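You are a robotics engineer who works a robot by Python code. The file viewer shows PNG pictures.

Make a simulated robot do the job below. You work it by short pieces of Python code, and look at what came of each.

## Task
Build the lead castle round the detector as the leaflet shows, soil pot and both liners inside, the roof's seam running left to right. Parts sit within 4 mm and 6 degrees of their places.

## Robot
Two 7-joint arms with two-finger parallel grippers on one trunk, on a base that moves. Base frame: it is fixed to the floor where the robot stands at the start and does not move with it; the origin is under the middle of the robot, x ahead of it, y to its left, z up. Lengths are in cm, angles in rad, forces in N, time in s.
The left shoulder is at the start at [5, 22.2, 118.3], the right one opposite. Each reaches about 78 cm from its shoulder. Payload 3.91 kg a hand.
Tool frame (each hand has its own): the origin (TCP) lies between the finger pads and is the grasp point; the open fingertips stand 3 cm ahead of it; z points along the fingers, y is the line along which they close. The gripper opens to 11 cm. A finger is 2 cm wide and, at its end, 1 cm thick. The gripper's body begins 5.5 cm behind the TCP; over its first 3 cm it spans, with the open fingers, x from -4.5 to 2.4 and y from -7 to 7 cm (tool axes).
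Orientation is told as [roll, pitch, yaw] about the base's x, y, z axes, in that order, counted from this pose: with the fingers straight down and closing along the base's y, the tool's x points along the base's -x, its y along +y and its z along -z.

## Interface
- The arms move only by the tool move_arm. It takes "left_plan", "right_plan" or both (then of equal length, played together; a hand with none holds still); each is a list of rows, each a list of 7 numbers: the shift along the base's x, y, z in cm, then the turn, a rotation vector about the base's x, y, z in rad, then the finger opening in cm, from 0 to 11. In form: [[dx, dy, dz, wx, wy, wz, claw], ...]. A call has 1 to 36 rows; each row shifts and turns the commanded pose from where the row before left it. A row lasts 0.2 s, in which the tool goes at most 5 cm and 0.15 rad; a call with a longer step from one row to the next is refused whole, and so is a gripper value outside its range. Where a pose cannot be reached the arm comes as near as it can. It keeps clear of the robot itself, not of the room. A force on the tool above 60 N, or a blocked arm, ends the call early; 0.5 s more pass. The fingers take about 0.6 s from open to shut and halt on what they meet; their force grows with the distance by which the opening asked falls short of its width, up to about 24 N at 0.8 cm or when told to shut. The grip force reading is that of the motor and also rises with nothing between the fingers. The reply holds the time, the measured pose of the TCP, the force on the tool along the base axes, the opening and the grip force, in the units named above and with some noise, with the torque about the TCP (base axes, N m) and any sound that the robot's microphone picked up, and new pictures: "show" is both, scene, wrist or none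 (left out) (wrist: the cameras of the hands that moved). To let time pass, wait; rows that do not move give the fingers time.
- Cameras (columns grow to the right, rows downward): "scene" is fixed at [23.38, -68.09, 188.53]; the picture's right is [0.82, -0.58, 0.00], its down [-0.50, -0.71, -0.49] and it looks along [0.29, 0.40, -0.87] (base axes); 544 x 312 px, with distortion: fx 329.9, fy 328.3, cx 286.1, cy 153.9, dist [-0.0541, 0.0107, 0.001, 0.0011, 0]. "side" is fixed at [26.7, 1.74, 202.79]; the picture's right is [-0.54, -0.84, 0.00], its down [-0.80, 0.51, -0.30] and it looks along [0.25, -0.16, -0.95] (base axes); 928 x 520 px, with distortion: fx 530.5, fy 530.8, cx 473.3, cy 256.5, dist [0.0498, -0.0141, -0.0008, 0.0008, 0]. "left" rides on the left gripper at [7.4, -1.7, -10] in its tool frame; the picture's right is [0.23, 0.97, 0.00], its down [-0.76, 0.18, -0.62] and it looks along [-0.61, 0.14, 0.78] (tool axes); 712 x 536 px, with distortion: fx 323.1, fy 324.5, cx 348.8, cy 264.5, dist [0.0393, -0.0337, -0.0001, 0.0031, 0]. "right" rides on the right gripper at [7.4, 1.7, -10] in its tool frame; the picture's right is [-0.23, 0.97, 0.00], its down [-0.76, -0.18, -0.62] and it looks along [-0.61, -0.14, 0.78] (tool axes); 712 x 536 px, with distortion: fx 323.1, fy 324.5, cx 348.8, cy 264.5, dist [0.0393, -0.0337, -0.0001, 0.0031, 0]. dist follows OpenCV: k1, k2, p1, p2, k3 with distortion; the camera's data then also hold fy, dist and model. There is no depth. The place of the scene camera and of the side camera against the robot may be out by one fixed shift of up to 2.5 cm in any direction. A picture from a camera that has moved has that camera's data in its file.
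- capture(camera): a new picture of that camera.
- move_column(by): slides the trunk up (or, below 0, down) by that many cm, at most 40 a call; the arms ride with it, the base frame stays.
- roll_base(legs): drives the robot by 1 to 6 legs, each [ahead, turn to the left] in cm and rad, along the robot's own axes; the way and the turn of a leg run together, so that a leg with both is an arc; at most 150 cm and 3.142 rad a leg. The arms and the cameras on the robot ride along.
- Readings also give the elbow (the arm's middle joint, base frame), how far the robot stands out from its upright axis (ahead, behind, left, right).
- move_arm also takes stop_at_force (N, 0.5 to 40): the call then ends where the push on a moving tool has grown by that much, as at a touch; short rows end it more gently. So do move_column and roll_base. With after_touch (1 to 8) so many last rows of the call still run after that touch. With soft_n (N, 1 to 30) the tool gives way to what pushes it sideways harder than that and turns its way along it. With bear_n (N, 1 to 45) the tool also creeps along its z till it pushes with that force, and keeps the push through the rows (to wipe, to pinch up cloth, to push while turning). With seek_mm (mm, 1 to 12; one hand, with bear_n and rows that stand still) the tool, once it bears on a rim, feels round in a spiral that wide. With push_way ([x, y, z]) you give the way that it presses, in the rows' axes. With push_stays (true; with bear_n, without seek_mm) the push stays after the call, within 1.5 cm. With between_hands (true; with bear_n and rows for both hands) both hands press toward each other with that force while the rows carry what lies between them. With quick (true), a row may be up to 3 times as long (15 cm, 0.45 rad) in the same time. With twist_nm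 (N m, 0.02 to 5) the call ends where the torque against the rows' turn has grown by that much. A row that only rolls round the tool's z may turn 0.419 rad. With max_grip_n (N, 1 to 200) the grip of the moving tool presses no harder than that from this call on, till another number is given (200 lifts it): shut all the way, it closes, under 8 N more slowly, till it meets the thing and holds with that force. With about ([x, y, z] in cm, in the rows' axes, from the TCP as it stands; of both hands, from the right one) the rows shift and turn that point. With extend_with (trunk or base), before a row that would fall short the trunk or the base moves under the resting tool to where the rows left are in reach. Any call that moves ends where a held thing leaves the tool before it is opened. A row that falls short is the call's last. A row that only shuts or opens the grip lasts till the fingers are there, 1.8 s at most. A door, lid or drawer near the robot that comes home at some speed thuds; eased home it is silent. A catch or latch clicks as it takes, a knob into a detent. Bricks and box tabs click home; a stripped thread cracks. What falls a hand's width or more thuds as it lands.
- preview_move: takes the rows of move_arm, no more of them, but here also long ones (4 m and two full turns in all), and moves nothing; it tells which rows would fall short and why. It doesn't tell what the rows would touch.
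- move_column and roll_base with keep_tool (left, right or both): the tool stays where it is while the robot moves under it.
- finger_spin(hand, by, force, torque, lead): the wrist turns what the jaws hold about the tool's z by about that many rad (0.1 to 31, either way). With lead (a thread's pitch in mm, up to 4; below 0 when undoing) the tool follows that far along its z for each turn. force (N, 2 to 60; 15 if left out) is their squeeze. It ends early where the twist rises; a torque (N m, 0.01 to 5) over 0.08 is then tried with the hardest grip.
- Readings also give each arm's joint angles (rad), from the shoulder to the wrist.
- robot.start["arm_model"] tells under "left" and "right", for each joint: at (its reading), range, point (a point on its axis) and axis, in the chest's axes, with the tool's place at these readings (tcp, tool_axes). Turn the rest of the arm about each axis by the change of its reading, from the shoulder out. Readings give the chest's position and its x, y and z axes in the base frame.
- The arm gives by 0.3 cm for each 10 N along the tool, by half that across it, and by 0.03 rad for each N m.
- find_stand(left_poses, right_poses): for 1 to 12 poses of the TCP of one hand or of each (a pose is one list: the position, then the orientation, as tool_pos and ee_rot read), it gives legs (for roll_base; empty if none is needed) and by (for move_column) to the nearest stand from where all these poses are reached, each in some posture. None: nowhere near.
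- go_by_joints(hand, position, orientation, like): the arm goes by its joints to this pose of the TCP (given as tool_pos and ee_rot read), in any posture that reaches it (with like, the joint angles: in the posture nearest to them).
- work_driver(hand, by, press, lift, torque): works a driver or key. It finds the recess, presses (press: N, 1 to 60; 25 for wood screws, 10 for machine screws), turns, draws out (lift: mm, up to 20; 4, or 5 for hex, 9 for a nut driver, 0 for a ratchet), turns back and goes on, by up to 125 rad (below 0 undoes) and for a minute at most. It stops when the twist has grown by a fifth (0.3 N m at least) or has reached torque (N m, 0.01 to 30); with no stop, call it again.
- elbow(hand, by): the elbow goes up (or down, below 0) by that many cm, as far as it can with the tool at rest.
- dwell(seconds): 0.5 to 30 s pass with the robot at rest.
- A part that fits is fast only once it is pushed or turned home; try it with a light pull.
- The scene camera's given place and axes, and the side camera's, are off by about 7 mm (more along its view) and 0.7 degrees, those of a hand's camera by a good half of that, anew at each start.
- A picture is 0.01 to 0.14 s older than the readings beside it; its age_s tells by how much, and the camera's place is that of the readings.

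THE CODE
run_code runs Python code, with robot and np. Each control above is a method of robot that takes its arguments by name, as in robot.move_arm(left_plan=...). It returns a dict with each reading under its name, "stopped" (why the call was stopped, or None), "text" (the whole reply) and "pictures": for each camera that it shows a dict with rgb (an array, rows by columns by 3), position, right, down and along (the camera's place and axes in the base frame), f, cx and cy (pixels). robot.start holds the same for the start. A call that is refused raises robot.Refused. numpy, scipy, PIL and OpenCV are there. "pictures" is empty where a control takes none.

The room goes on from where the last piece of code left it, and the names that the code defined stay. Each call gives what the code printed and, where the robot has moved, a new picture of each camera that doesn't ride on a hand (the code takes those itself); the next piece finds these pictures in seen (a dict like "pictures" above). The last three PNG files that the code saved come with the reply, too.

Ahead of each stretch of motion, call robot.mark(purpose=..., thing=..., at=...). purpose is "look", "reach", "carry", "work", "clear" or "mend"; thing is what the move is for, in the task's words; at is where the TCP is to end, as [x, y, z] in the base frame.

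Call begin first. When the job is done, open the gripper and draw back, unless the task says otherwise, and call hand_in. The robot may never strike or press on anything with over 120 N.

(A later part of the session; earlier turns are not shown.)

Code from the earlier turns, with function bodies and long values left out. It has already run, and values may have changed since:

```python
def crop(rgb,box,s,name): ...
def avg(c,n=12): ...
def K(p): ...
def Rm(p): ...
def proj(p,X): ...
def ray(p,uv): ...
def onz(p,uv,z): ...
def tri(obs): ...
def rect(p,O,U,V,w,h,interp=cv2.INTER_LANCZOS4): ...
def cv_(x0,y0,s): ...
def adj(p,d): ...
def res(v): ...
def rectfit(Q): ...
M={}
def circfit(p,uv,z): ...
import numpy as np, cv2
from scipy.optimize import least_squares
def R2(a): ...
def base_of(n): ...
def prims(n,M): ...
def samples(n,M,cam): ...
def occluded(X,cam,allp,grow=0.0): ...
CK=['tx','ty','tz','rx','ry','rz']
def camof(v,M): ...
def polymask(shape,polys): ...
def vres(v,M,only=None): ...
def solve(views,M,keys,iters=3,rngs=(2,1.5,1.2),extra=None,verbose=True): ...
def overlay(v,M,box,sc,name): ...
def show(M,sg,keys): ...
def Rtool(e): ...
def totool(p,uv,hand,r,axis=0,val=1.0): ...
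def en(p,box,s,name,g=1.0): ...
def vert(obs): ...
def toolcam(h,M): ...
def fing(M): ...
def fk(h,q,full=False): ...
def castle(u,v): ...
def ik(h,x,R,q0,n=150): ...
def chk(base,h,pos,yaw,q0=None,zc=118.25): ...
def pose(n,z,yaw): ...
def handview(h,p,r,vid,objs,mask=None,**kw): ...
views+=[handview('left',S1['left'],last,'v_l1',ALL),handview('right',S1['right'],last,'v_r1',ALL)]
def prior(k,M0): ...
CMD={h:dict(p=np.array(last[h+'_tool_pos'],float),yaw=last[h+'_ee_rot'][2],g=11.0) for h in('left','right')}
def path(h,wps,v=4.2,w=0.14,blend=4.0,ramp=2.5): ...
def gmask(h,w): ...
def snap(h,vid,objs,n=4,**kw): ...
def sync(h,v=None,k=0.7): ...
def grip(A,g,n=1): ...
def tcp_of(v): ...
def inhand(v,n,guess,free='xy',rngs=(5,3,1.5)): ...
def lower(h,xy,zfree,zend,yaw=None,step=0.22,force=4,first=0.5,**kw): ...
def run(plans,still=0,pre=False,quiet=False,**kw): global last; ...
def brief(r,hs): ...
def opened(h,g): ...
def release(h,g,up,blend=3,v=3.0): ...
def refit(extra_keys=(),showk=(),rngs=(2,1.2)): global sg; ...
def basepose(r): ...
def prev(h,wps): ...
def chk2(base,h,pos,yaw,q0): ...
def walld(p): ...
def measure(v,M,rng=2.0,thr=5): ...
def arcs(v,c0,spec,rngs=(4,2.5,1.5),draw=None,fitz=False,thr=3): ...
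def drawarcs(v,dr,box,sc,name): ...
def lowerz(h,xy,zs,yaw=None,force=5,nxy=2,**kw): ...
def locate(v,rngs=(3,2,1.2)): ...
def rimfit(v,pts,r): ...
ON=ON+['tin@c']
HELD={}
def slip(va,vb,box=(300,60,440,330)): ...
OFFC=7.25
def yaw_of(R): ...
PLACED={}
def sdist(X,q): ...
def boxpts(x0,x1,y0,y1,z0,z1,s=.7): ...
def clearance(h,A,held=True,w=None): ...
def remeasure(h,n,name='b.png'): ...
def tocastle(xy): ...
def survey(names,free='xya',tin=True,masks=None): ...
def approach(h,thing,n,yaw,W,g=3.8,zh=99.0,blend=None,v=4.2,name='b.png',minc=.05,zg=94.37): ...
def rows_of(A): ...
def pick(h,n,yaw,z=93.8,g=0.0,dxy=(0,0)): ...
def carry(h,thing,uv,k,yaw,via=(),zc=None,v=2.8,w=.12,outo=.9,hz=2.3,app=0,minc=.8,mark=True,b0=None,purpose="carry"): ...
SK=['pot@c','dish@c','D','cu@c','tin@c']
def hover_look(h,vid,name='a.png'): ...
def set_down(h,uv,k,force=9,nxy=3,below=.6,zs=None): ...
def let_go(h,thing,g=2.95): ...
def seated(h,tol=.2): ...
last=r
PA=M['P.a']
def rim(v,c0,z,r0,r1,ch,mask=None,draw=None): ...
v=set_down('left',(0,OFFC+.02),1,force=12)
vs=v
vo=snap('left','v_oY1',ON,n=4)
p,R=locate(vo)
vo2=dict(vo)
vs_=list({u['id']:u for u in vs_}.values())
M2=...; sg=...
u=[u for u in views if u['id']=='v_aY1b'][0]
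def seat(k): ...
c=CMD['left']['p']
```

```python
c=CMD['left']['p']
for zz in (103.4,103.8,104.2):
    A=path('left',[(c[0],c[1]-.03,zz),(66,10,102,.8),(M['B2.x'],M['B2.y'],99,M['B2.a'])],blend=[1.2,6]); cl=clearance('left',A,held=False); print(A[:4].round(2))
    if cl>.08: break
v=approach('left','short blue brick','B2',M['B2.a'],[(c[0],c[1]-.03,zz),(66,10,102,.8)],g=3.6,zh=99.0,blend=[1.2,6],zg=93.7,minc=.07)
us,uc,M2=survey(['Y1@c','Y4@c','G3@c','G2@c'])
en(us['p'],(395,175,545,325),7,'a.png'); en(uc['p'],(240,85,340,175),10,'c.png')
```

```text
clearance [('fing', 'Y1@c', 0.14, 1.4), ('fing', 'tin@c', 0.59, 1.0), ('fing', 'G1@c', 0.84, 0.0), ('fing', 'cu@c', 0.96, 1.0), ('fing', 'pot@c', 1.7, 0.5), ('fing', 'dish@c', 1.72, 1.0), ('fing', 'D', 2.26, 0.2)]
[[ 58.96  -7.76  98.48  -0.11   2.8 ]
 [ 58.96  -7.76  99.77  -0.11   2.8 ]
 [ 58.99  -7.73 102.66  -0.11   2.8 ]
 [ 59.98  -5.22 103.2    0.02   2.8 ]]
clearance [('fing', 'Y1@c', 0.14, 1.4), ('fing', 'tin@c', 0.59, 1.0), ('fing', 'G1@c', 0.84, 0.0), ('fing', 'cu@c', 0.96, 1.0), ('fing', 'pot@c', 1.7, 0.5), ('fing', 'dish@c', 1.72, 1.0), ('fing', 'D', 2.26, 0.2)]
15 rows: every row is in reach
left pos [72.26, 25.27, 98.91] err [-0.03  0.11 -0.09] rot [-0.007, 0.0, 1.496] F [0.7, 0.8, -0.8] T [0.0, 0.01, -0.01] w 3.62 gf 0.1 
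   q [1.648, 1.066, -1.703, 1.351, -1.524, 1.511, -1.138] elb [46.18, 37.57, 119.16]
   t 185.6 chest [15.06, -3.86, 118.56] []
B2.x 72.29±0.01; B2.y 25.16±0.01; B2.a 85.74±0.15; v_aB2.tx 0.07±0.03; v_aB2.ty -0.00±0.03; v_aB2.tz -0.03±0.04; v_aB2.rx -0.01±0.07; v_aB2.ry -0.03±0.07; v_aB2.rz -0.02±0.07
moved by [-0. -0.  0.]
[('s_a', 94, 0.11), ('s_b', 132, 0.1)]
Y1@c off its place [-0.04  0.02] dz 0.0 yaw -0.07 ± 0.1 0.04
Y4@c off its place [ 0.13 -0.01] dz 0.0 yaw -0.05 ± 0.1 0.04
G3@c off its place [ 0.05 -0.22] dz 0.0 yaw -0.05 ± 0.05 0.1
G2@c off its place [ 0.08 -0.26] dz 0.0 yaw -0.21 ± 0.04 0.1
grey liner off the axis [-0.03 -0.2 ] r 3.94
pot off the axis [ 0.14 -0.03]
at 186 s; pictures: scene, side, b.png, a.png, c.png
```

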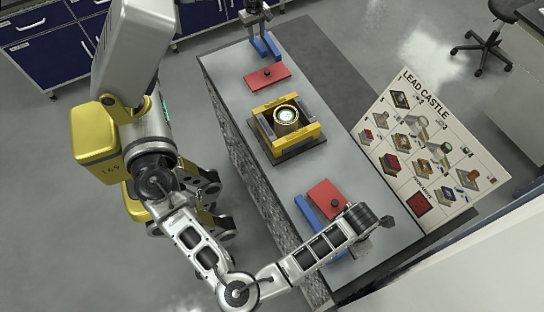

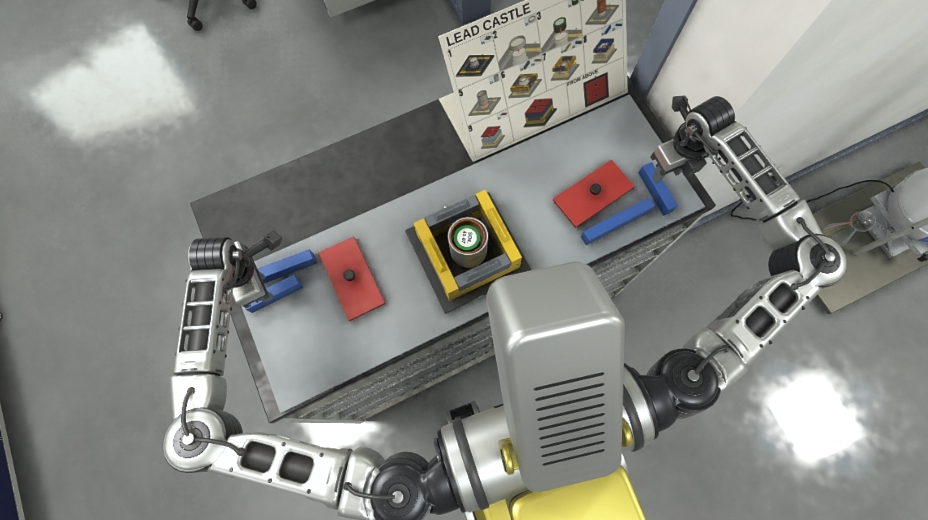

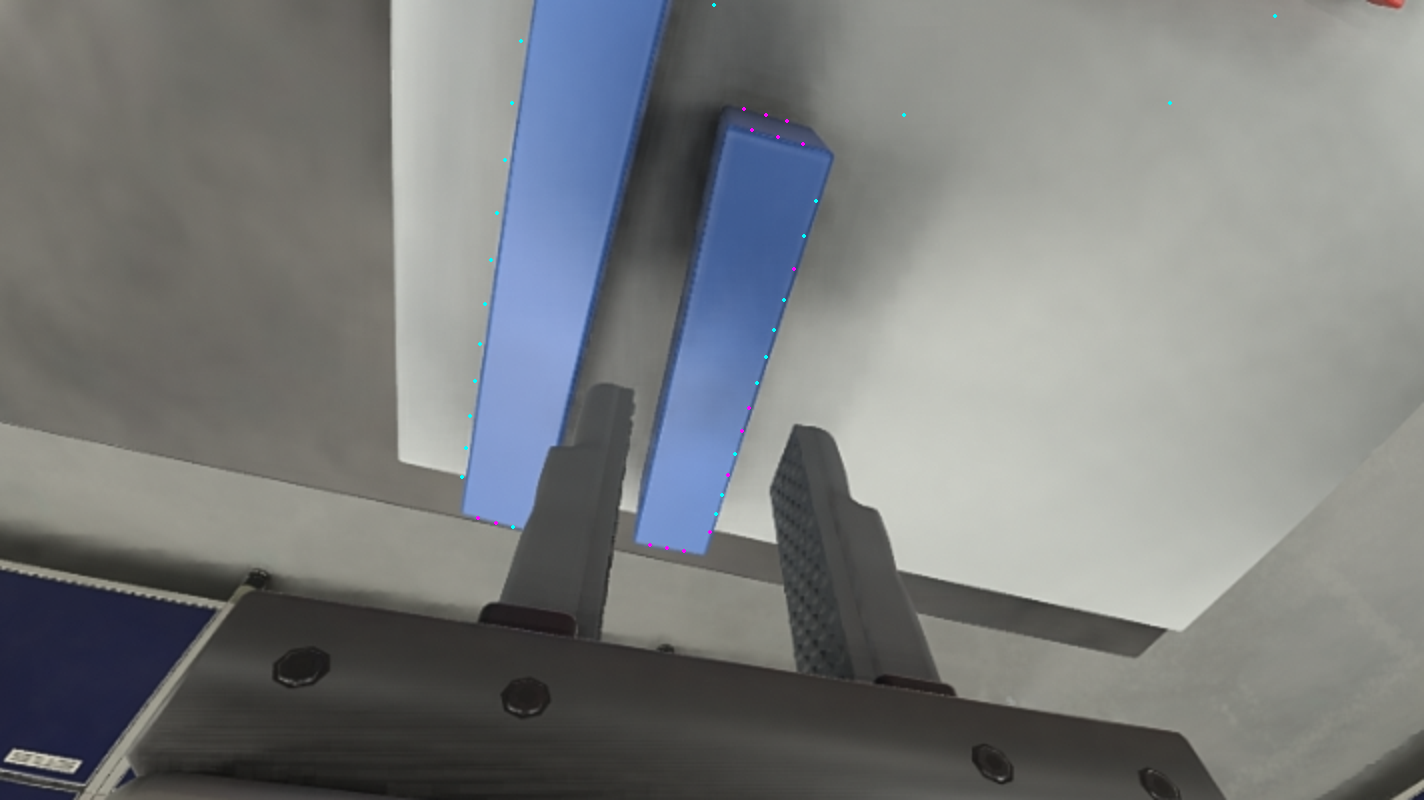

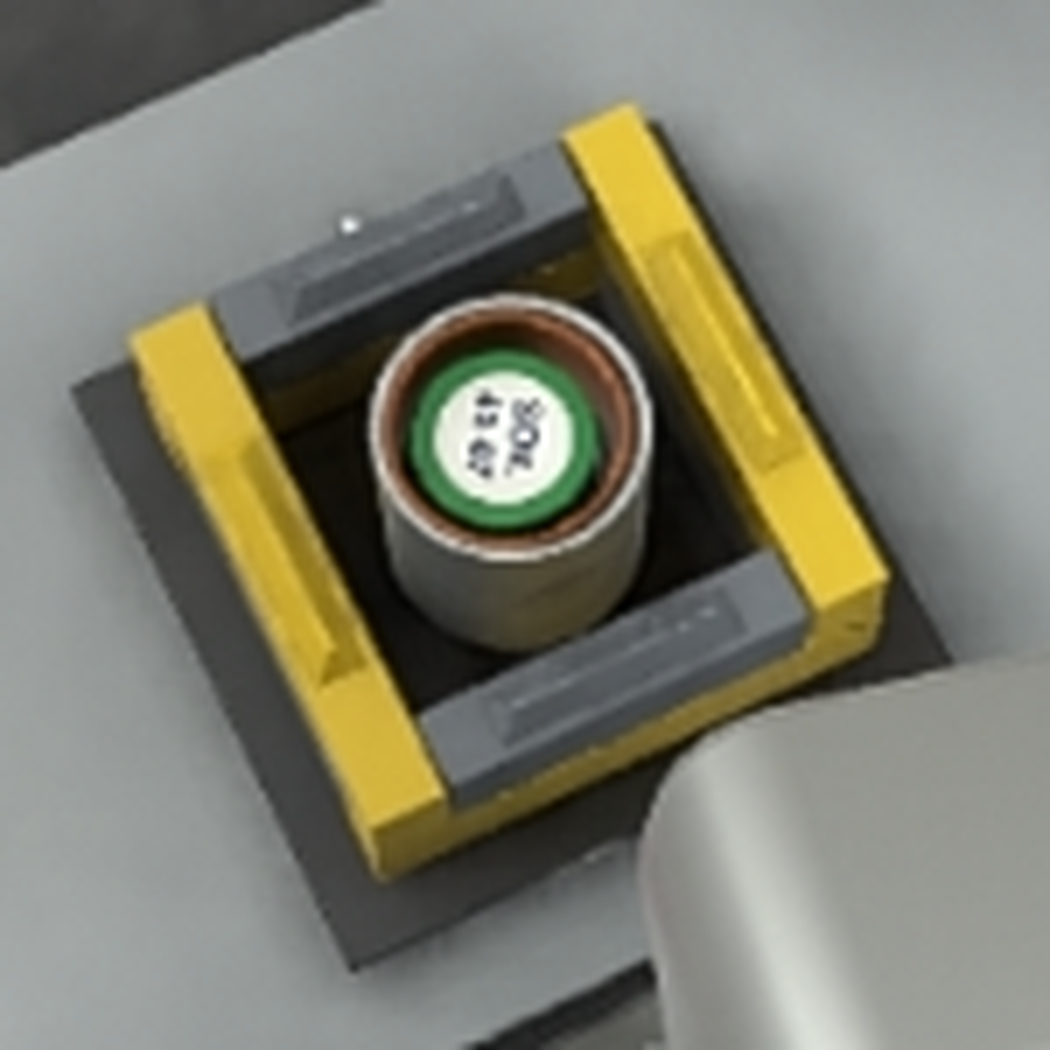

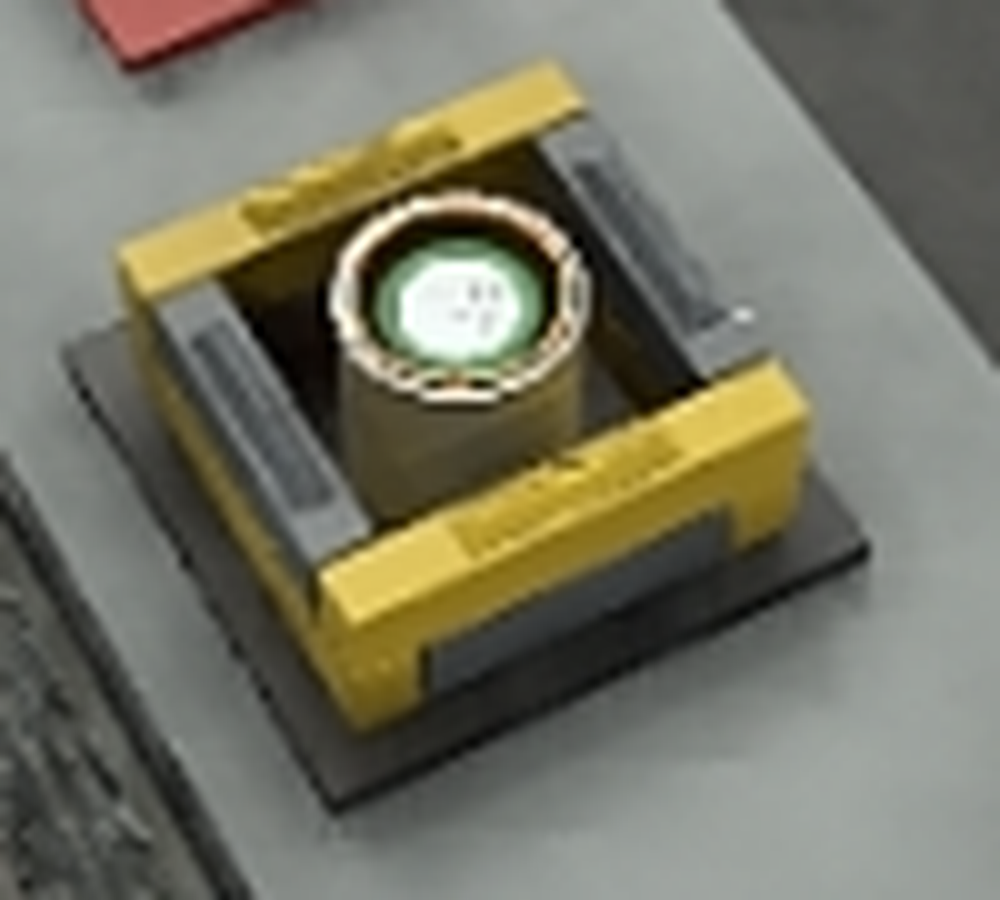

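```python
u=views[-1]; ks=['B1.x','B1.y','B1.a','B2.x','B2.y','B2.a']+[u['id']+'.'+k for k in CK]; old=np.array([M[k] for k in ks[:6]])
sg=solve([w for w in views if 'B1' in w['objs']],M,ks,rngs=(5,3,2,1.2),verbose=False); show(M,sg,ks); print(np.array([M[k] for k in ks[:6]])-old)
overlay(u,M,(150,0,500,320),3.5,'a.png'); p,R=tcp_of(u); print(p,CMD['left'],last['left_tool_pos'])
vb4=remeasure('right','B4'); print(CMD['right'])
```

```text
B1.x 76.68±0.01; B1.y 22.47±0.02; B1.a 79.85±0.13; B2.x 72.29±0.01; B2.y 25.16±0.01; B2.a 85.72±0.14; v_aB2.tx 0.16±0.02; v_aB2.ty -0.01±0.03; v_aB2.tz -0.02±0.04; v_aB2.rx -0.02±0.07; v_aB2.ry -0.07±0.07; v_aB2.rz -0.03±0.07
[-0.    0.01 -0.    0.   -0.   -0.  ]
[72.48 25.33 98.96] {'p': array([72.38, 25.35, 98.95]), 'yaw': np.float64(1.4946270132750392), 'g': np.float64(3.6)} [72.26, 25.27, 98.91]
B4.x 47.35±0.01; B4.y -58.89±0.01; B4.a -9.39±0.14; v_aB4.tx -0.05±0.03; v_aB4.ty -0.01±0.02; v_aB4.tz 0.03±0.02; v_aB4.rx 0.03±0.06; v_aB4.ry 0.02±0.06; v_aB4.rz -0.03±0.05
moved by [-0.   -0.01  0.  ]
{'p': array([ 47.64, -58.6 , 101.37]), 'yaw': np.float64(-3.3015169770241197), 'g': np.float64(3.6)}
at 186 s; pictures: a.png, b.png
```

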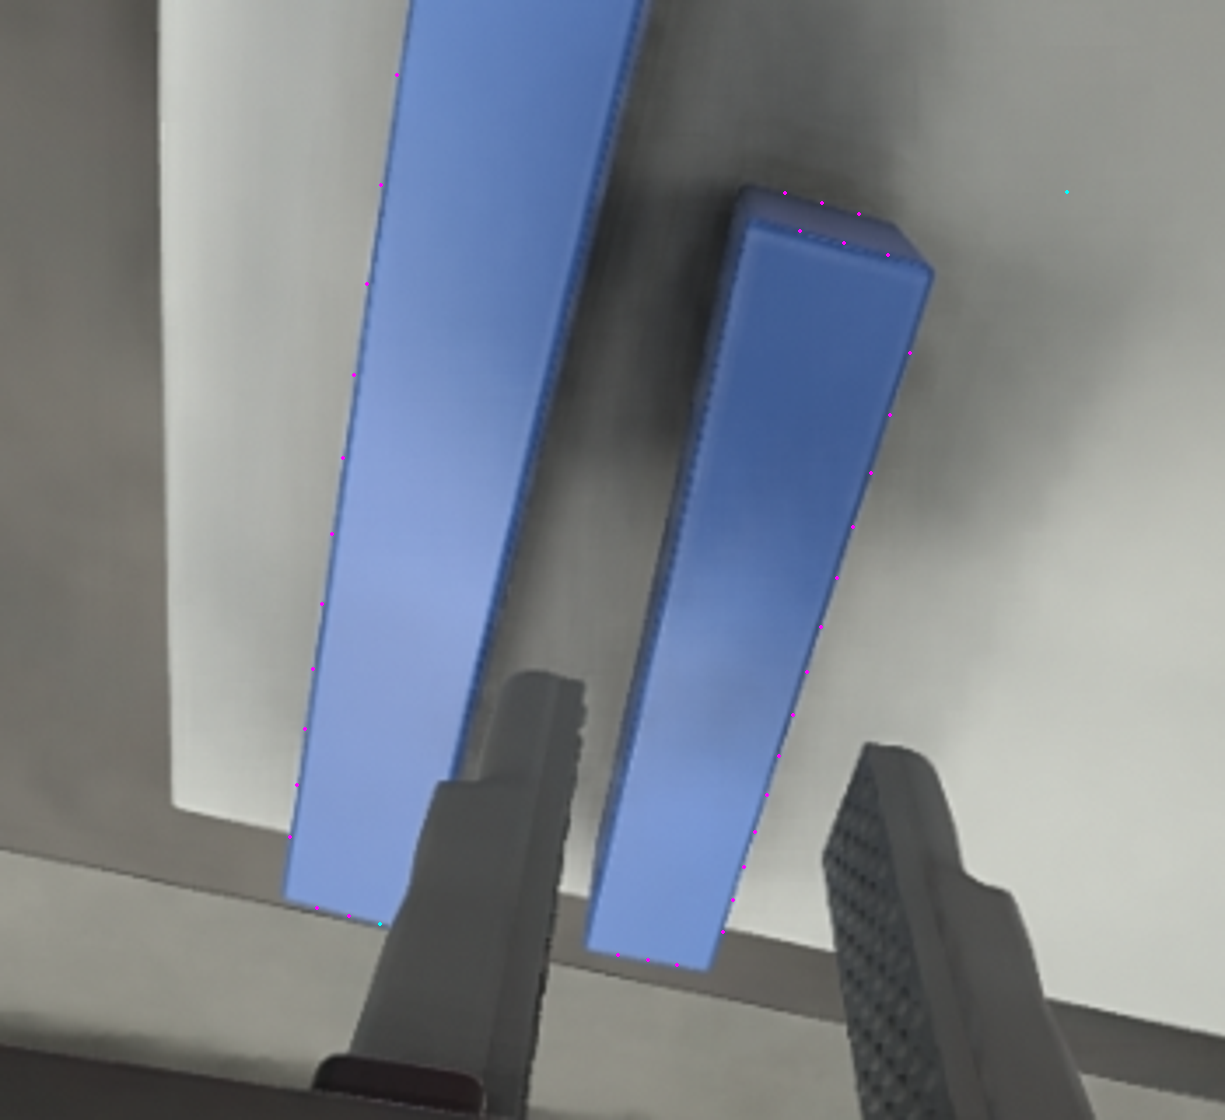

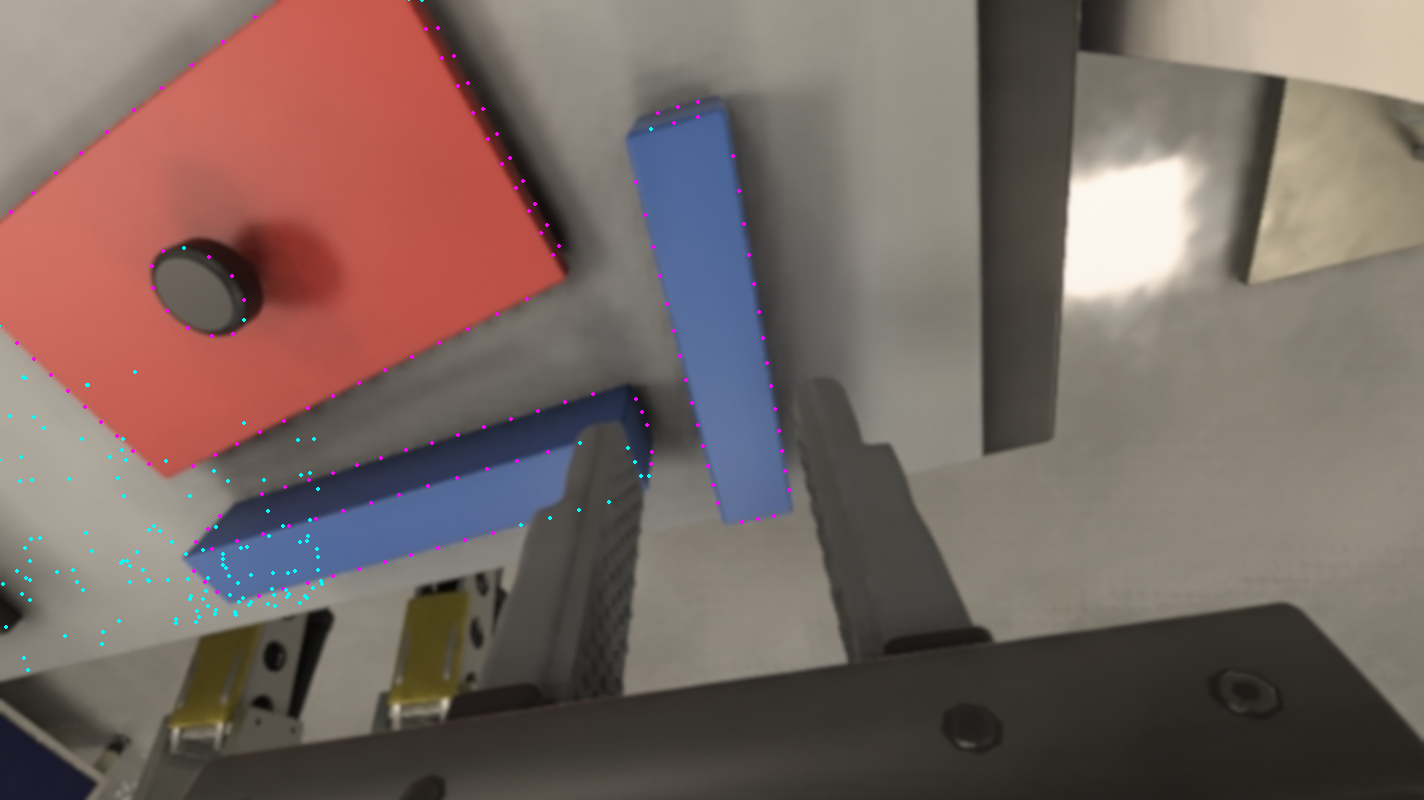

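```python
tc=toolcam('left',M)
def back(px,X=1.0):
    f=lambda q:(proj(tc2,np.array([[X,q[0],q[1]]]))[0]-px)
    return least_squares(f,[0,0]).x.round(2)
tc2=dict(u['p']); tc2.update(tc)
for nm,q in dict(tipin=(584,683),tipout=(508,680),stepin=(478,780),stepout=(440,783),mid=(412,870),base=(350,1052),basein=(530,1100)).items():
    print(nm,back(np.array([q[0]/3.5+150-.5,q[1]/3.5-.5])))
print(last['left_grip_width'])
```

```text
tipin [-1.91  2.94]
tipout [-2.85  2.59]
stepin [-2.87  0.24]
stepout [-3.25  0.03]
mid [-3.25 -1.53]
base [-3.26 -3.97]
basein [-1.81 -4.18]
3.62
at 186 s; pictures: none, as the robot has not moved
```

```python
y=yaw_of(R); CMD['left']['p']=p.copy()
robot.mark(purpose="reach",thing="short blue brick",at=[M['B2.x'],M['B2.y'],93.8])
vg=pick('left','B2',M['B2.a'],z=93.85)
H=HELD['left']; zs_=seat(2)+H['off'][2]; hv=castle(0,OFFC+.5)
via=[(None,None,98.8),(63,5,101.5,.3),(60,-3,zs_+2.6,PA)]
W=via+[(hv[0],hv[1],zs_+2.6,PA),(hv[0],hv[1],zs_+1.9,PA)]
A=path('left',W,blend=[1.2,3,3,.8],v=2.4,w=.11,ramp=4); clearance('left',A[2:]); run({'left':A},pre=True); print(A.round(2))
```

```text
clearance [('fing', 'B1', 0.54, 4.0), ('fing', 'B2', 0.61, 2.1), ('body', 'B1', 5.99, 4.0), ('body', 'B2', 5.99, 4.0)]
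left pos [72.14, 25.01, 93.98] err [-0.15 -0.15  0.13] rot [-0.007, -0.002, 1.496] F [2.8, 0.9, 1.0] T [0.0, 0.04, 0.05] w 2.42 gf 24.2 
   q [1.546, 1.056, -1.721, 1.349, -1.548, 1.396, -1.126] elb [46.62, 37.32, 117.83]
   t 187.6 chest [15.08, -3.85, 118.55] []
[('v_gB2606', 15, 0.3)]
view offset [ 0.04 -0.01  0.01] [ 0.   -0.02 -0.03]
offset in tool [-0.11 -0.08  3.99]
clearance [('part', 'Y1@c', 1.36, 20.0), ('fing', 'B1', 1.37, 0.0), ('part', 'B1', 1.82, 0.0), ('fing', 'tin@c', 1.82, 20.0), ('part', 'G2@c', 2.17, 20.0), ('part', 'G3@c', 2.19, 20.0), ('fing', 'cu@c', 2.23, 20.0)]
22 rows: every row is in reach
[[ 72.21  25.07  93.95   1.5    0.  ]
 [ 72.21  25.07  94.42   1.5    0.  ]
 [ 72.21  25.07  95.5    1.5    0.  ]
 [ 72.21  25.07  97.17   1.5    0.  ]
 [ 71.8   24.19  98.91   1.44   0.  ]
 [ 70.96  22.35  99.17   1.33   0.  ]
 [ 70.12  20.52  99.41   1.22   0.  ]
 [ 69.27  18.68  99.66   1.12   0.  ]
 [ 68.43  16.85  99.91   1.01   0.  ]
 [ 67.59  15.01 100.15   0.9    0.  ]
 [ 66.75  13.17 100.4    0.79   0.  ]
 [ 65.91  11.34 100.65   0.68   0.  ]
 [ 65.07   9.5  100.89   0.57   0.  ]
 [ 64.22   7.67 101.14   0.46   0.  ]
 [ 63.39   5.79 101.49   0.35   0.  ]
 [ 62.57   3.81 102.07   0.24   0.  ]
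 [ 61.78   1.74 102.89   0.13   0.  ]
 [ 61.    -0.34 103.77   0.03   0.  ]
 [ 60.26  -2.48 104.52  -0.07   0.  ]
 [ 59.67  -4.63 104.89  -0.11   0.  ]
 [ 59.32  -6.27 104.91  -0.11   0.  ]
 [ 59.12  -7.25 104.66  -0.11   0.  ]
 [ 59.1   -7.35 104.21  -0.11   0.  ]]
at 188 s; pictures: scene, side
```

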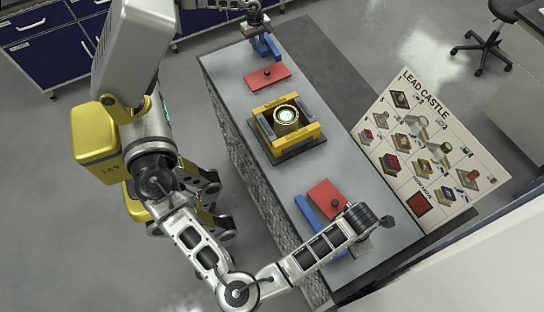

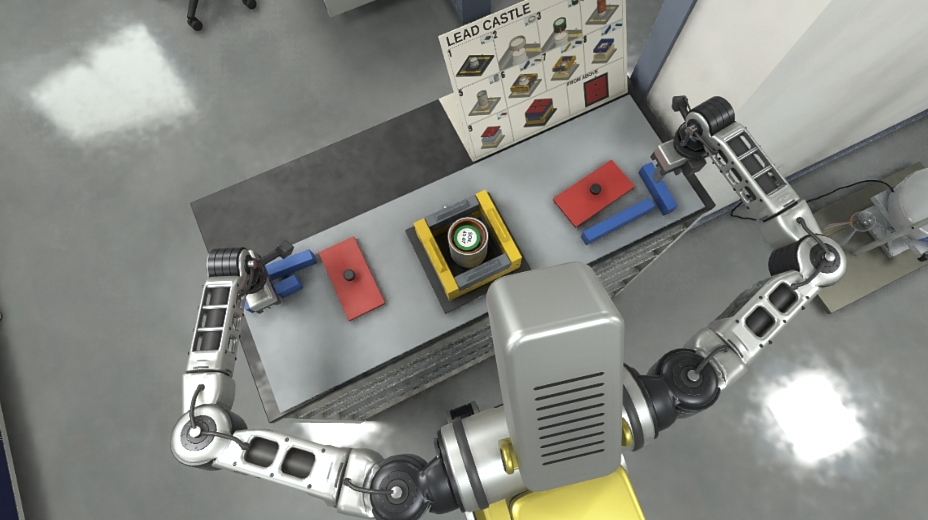

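```python
def go(h,thing,at,A,purpose="carry"):
    H=HELD[h]; robot.mark(purpose=purpose,thing=thing,at=list(at))
    r=run({h:A}); assert not r['stopped'], r['stopped']
    v_=hover_look(h,'v_h'+H['n']+str(len(M))); slip(H['vg'],v_,(280,20,420,330)); return v_
v=go('left','short blue brick',[*castle(0,OFFC),zs_],A)
```

```text
left pos [58.92, -7.25, 103.94] err [-0.18  0.1  -0.27] rot [-0.007, -0.005, -0.108] F [0.0, -0.5, -10.2] T [-0.02, 0.0, 0.01] w 2.42 gf 23.9 
   q [1.717, 0.447, -1.607, 1.693, -1.44, 1.573, -1.778] elb [53.78, 21.33, 122.5]
   t 192.4 chest [15.06, -3.63, 118.39] []
[('v_hB2612', 202, 0.27)]
view offset [ 0.05 -0.02 -0.08] [ 0.11 -0.02 -0.11]
tcp [ 58.99  -7.32 103.91] part in castle frame [0.02 7.72 8.64] yaw rel 0.05 tilt [ 0.   -0.01]
at 192 s; pictures: scene, side, a.png, b.png
```

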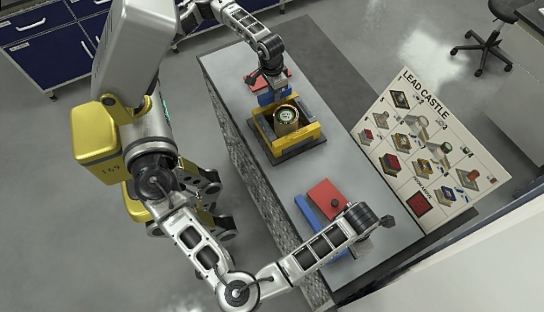

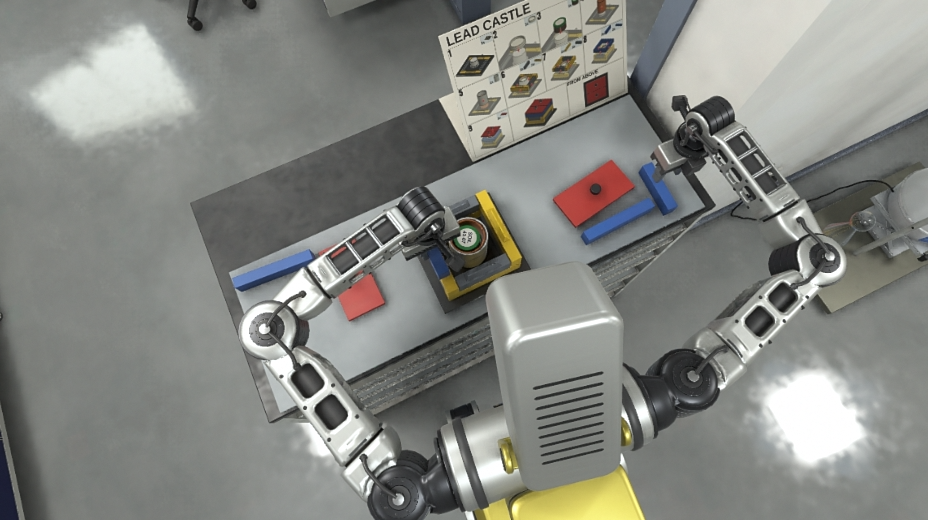

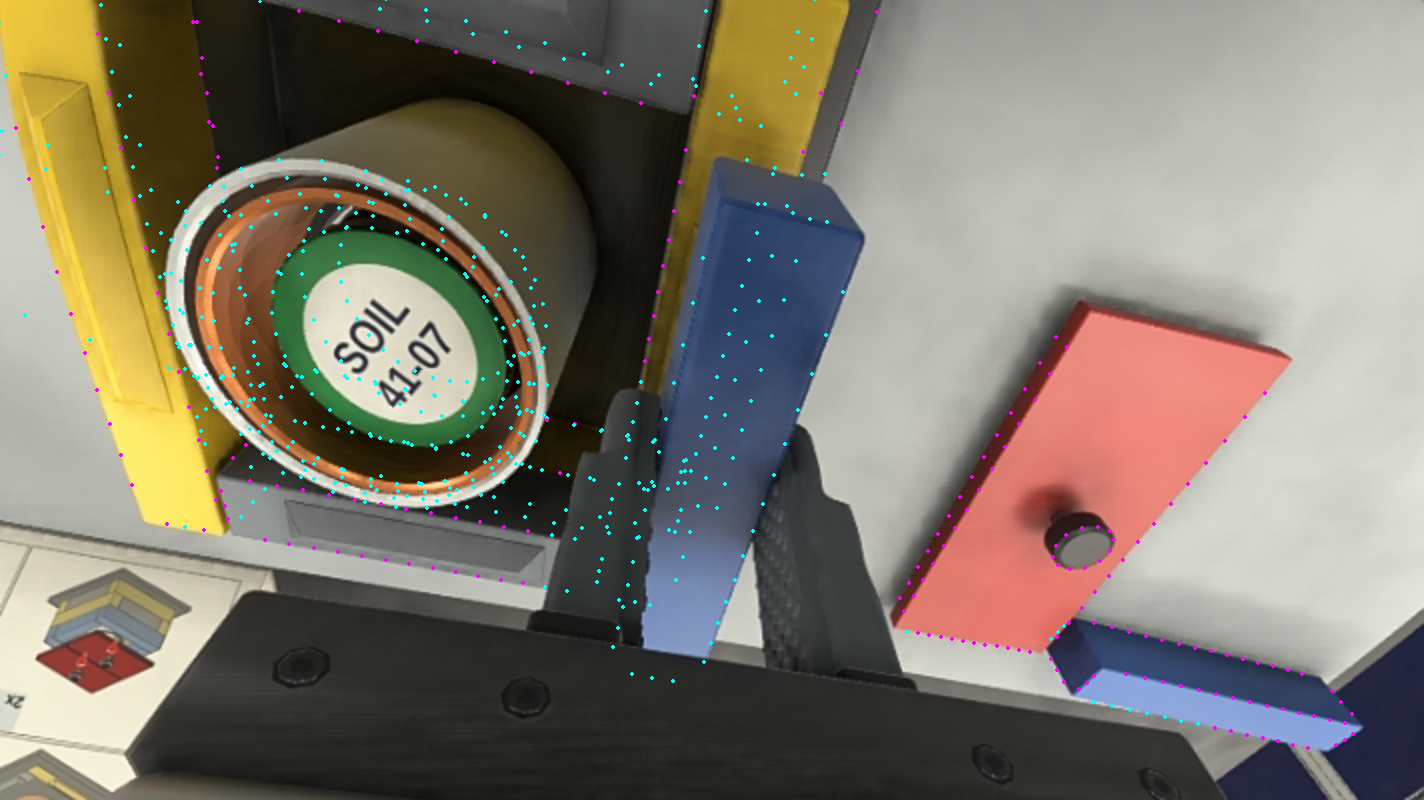

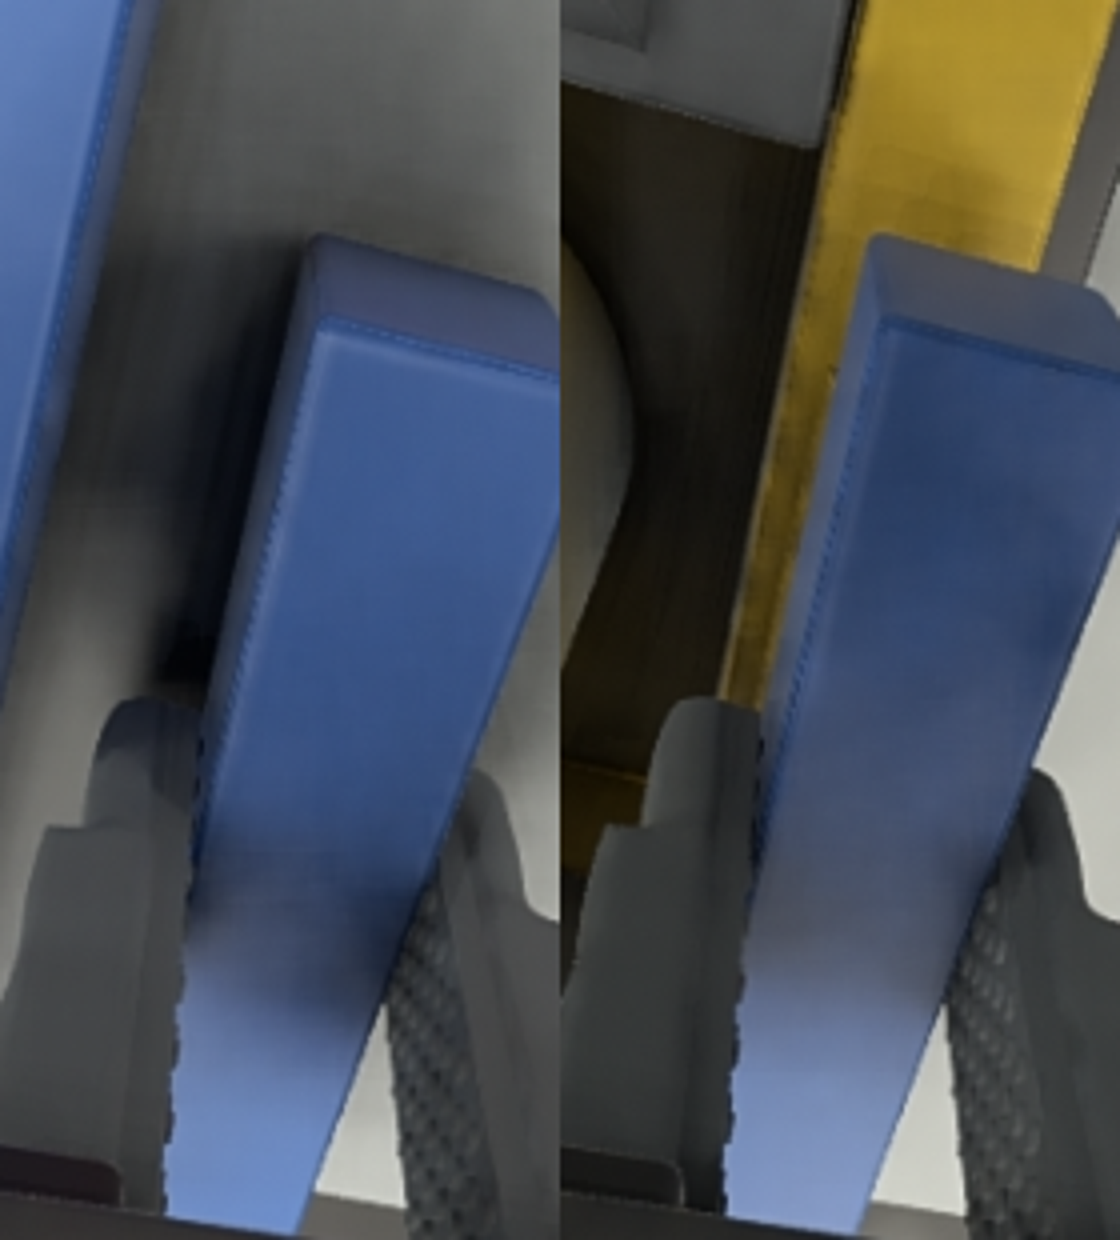

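```python
for z in (100.4,100.5):
    print(z,'grey',rim(v,castle(0,-.2),z,3.65,4.25,lambda a:a.min(-1)),'copper',rim(v,castle(0,0),z,3.2,3.8,lambda a:a[...,0]-a[...,2]))
v=set_down('left',(0,OFFC),2,force=9); print(last['stopped'], last['left_ft_force'])
```

```text
100.4 grey (array([-0.04, -0.17]), np.float64(3.93), 90, 0.011) copper (array([-0.04, -0.04]), np.float64(3.47), 90, 0.009)
100.5 grey (array([-0.1 , -0.13]), np.float64(3.9), 90, 0.011) copper (array([-0.1,  0. ]), np.float64(3.44), 90, 0.009)
left pos [59.02, -7.88, 102.43] err [ 0.08 -0.07  0.  ] rot [-0.005, 0.01, -0.109] F [-2.4, 1.2, -8.4] T [0.05, 0.09, 0.02] w 2.42 gf 23.6 
   q [1.688, 0.424, -1.621, 1.667, -1.454, 1.557, -1.78] elb [53.98, 20.75, 121.48]
   t 194.6 chest [15.01, -3.62, 118.37] []
   stopped: stopped in row 8 (left hand): the force on th of 8
[('v_sB2622', 165, 0.28)]
view offset [-0.06 -0.08 -0.09] [ 0.05 -0.01 -0.13]
tcp [ 59.    -7.9  102.39] part in castle frame [0.03 7.15 7.12] yaw rel 0.11 tilt [-0.01 -0.  ]
height over seat 0.09
stopped in row 8 (left hand): the force on the tool changed by as much as was asked; the commanded pose now lies on the row's line, as far along as the tool got [-2.4, 1.2, -8.4]
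at 195 s; pictures: scene, side, a.png
```

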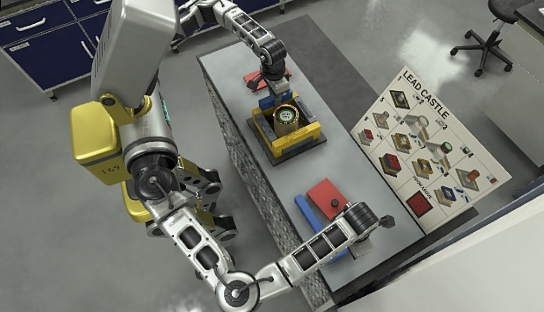

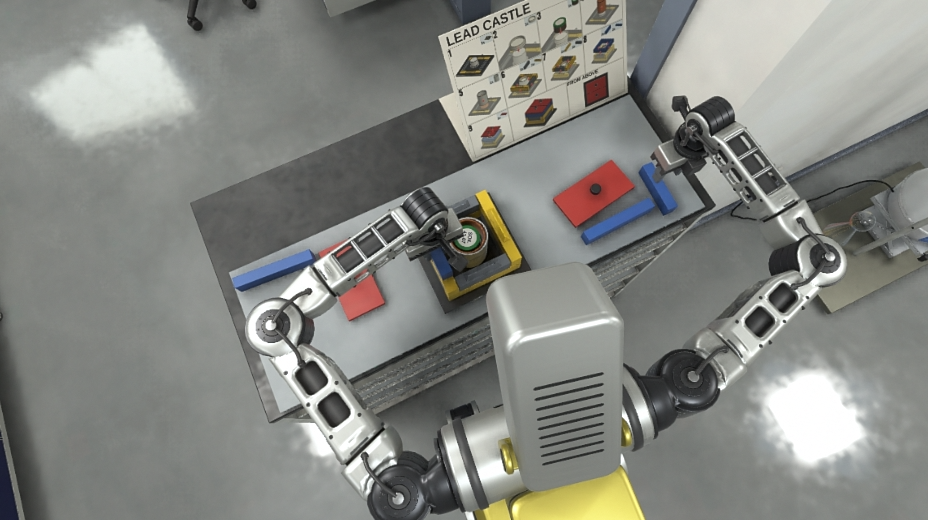

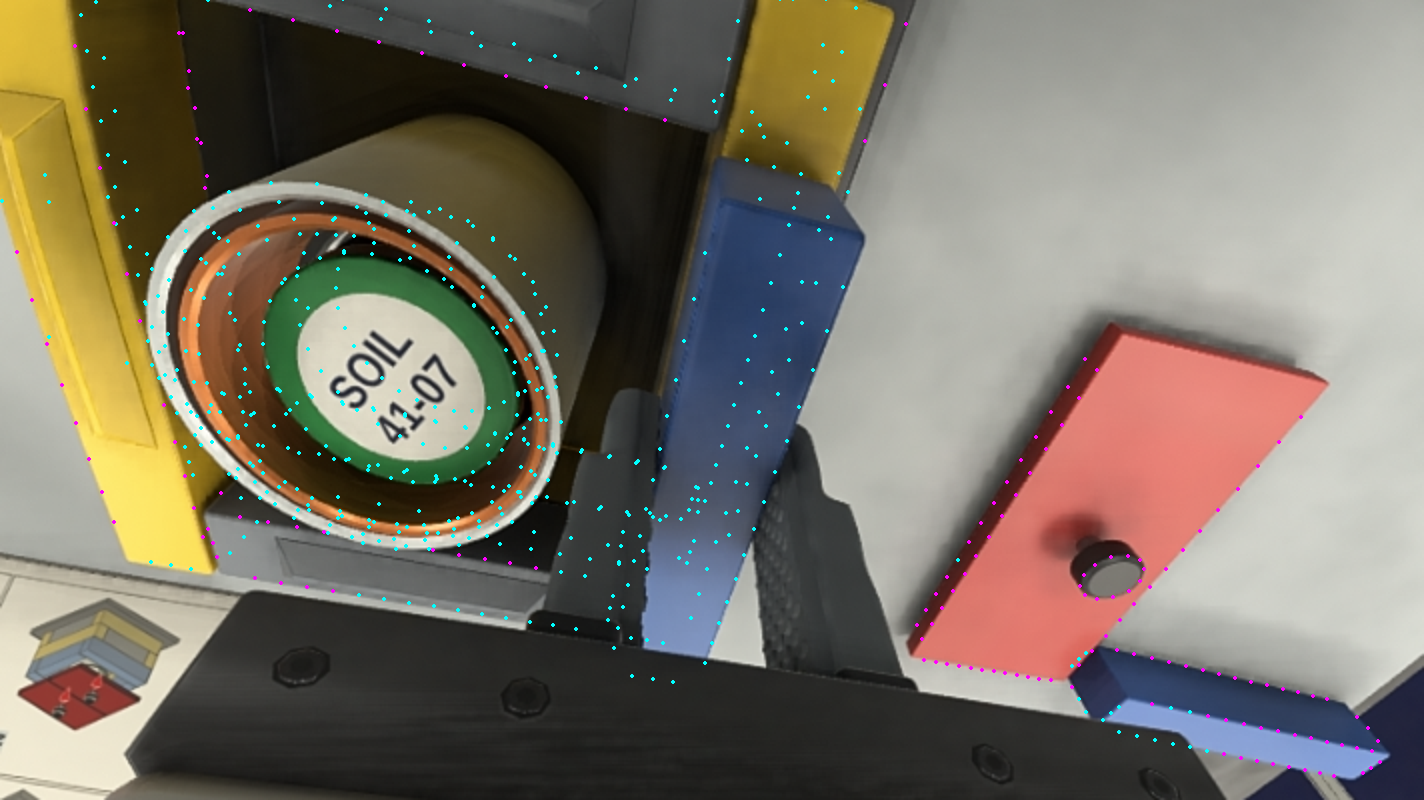

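```python
seated('left'); out=let_go('left','short blue brick',g=2.95); M['B2@c.z']+=.08
M['tin@c.x'],M['tin@c.y']=castle(-.05,-.16)
c=CMD['left']['p']
v=approach('left','long blue brick','B1',M['B1.a'],[(c[0],c[1],c[2]+4.2),(68,8,103.5,.8)],g=3.8,zh=99.0,blend=[1.2,6],zg=93.7,minc=.05)
```

```text
opened to 2.92 F [0.2, -0.3, 0.2]
clearance [('fing', 'B2@c', 0.11, 1.4), ('fing', 'tin@c', 0.85, 0.0), ('fing', 'Y1@c', 1.17, 0.0), ('fing', 'cu@c', 1.3, 0.0), ('fing', 'pot@c', 2.03, 0.0), ('fing', 'B1', 2.73, 14.0), ('fing', 'dish@c', 2.95, 0.0)]
14 rows: every row is in reach
left pos [76.61, 22.71, 99.02] err [-0.07  0.24  0.02] rot [-0.009, -0.004, 1.391] F [0.3, 0.2, -0.1] T [0.03, -0.03, 0.02] w 3.84 gf 0.1 
   q [1.632, 0.885, -1.682, 1.108, -1.511, 1.522, -1.302] elb [49.53, 33.38, 119.0]
   t 199.6 chest [14.9, -3.79, 118.18] []
B1.x 76.68±0.01; B1.y 22.47±0.02; B1.a 79.83±0.11; v_aB1.tx 0.05±0.03; v_aB1.ty -0.02±0.05; v_aB1.tz -0.02±0.05; v_aB1.rx -0.01±0.07; v_aB1.ry -0.02±0.07; v_aB1.rz -0.01±0.07
moved by [-0.  0. -0.]
at 200 s; pictures: scene, side, b.png
```

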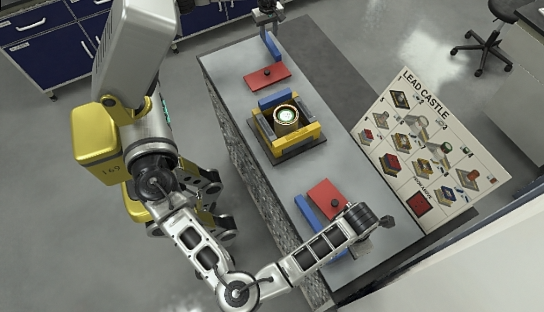

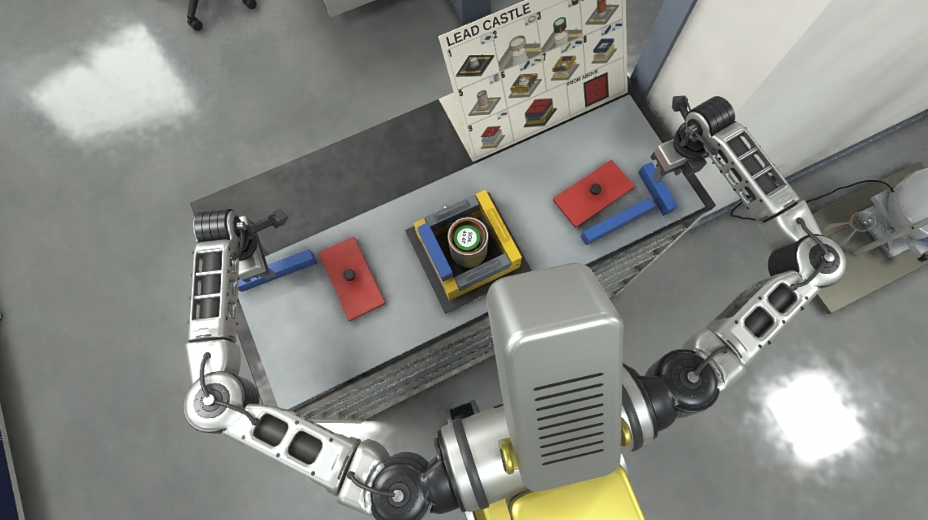

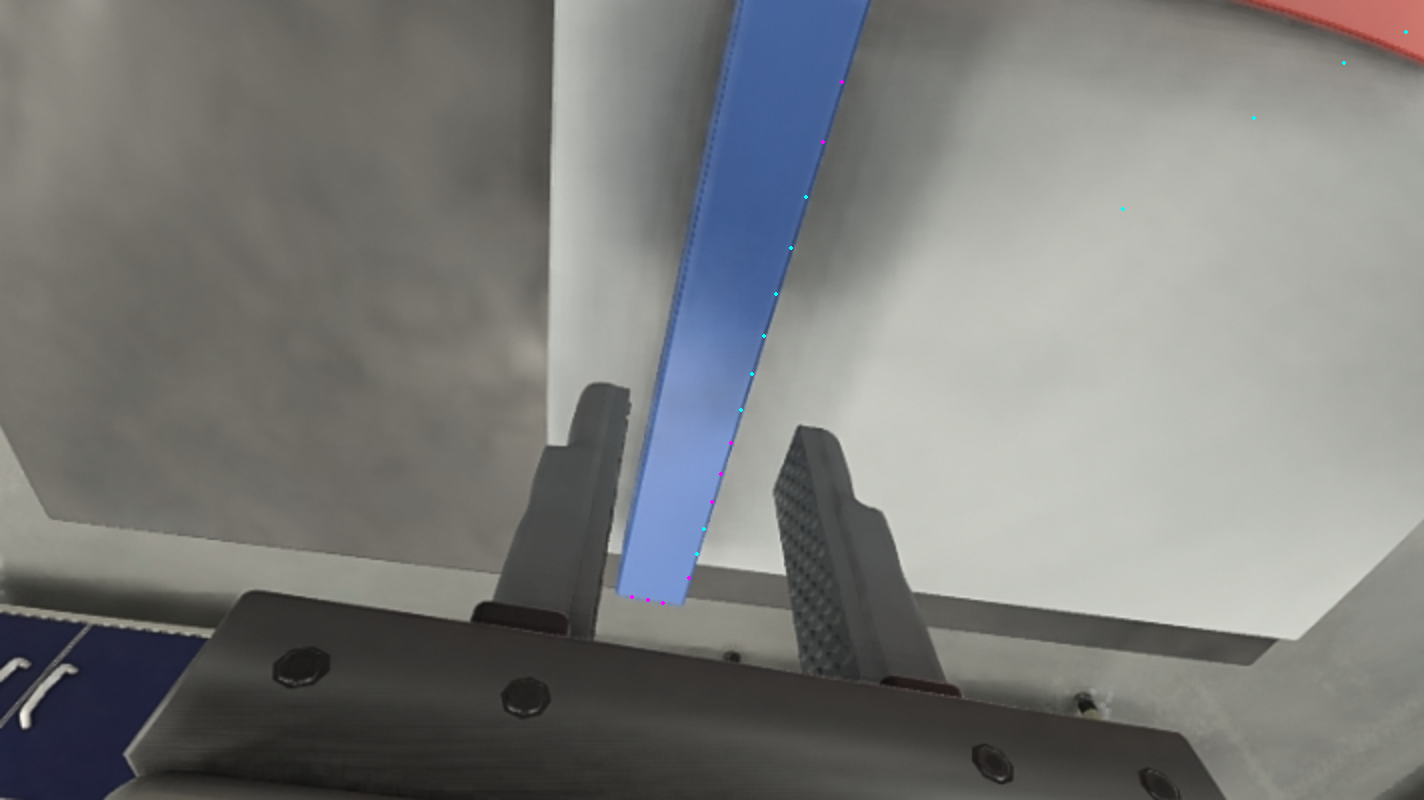

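```python
views[:]=[u for u in views if u['id']!='v_aB4']
vb4=remeasure('right','B4'); print(CMD['right'])
yaw=M['B4.a']-np.pi
for dx in (0,.3,.6):
    d=dx*np.array([np.cos(M['B4.a']),np.sin(M['B4.a'])])
    A=path('right',[(M['B4.x']+d[0],M['B4.y']+d[1],97.8,yaw),(M['B4.x']+d[0],M['B4.y']+d[1],93.85,yaw)],v=2.8,blend=1); clearance('right',A,held=False)
run({'right':A},pre=True)
```

```text
B4.x 47.36±0.01; B4.y -58.89±0.01; B4.a -9.42±0.13; v_aB4.tx -0.01±0.03; v_aB4.ty 0.01±0.02; v_aB4.tz -0.02±0.02; v_aB4.rx 0.02±0.06; v_aB4.ry -0.00±0.06; v_aB4.rz -0.05±0.05
moved by [ 0. -0. -0.]
{'p': array([ 47.62, -58.6 , 101.39]), 'yaw': np.float64(-3.3021084556284195), 'g': np.float64(3.6)}
clearance [('fing', 'B4', 0.61, 3.0), ('fing', 'B3', 0.78, 5.0), ('fing', 'R2', 2.1, 4.3), ('body', 'B3', 5.99, 5.0), ('body', 'B4', 5.99, 5.0), ('body', 'wall', 7.46, 3.0), ('body', 'R2', 7.99, 5.0)]
clearance [('fing', 'B4', 0.61, 3.0), ('fing', 'B3', 1.02, 5.0), ('fing', 'R2', 1.88, 4.3), ('body', 'B3', 5.99, 5.0), ('body', 'B4', 5.99, 5.0), ('body', 'wall', 7.45, 3.0), ('body', 'R2', 7.99, 5.0)]
clearance [('fing', 'B4', 0.61, 3.0), ('fing', 'B3', 1.28, 5.0), ('fing', 'R2', 1.69, 4.3), ('body', 'B3', 5.99, 5.0), ('body', 'B4', 5.99, 5.0), ('body', 'wall', 7.43, 3.0), ('body', 'R2', 7.99, 5.0)]
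5 rows: every row is in reach
at 200 s; pictures: scene, side, b.png
```

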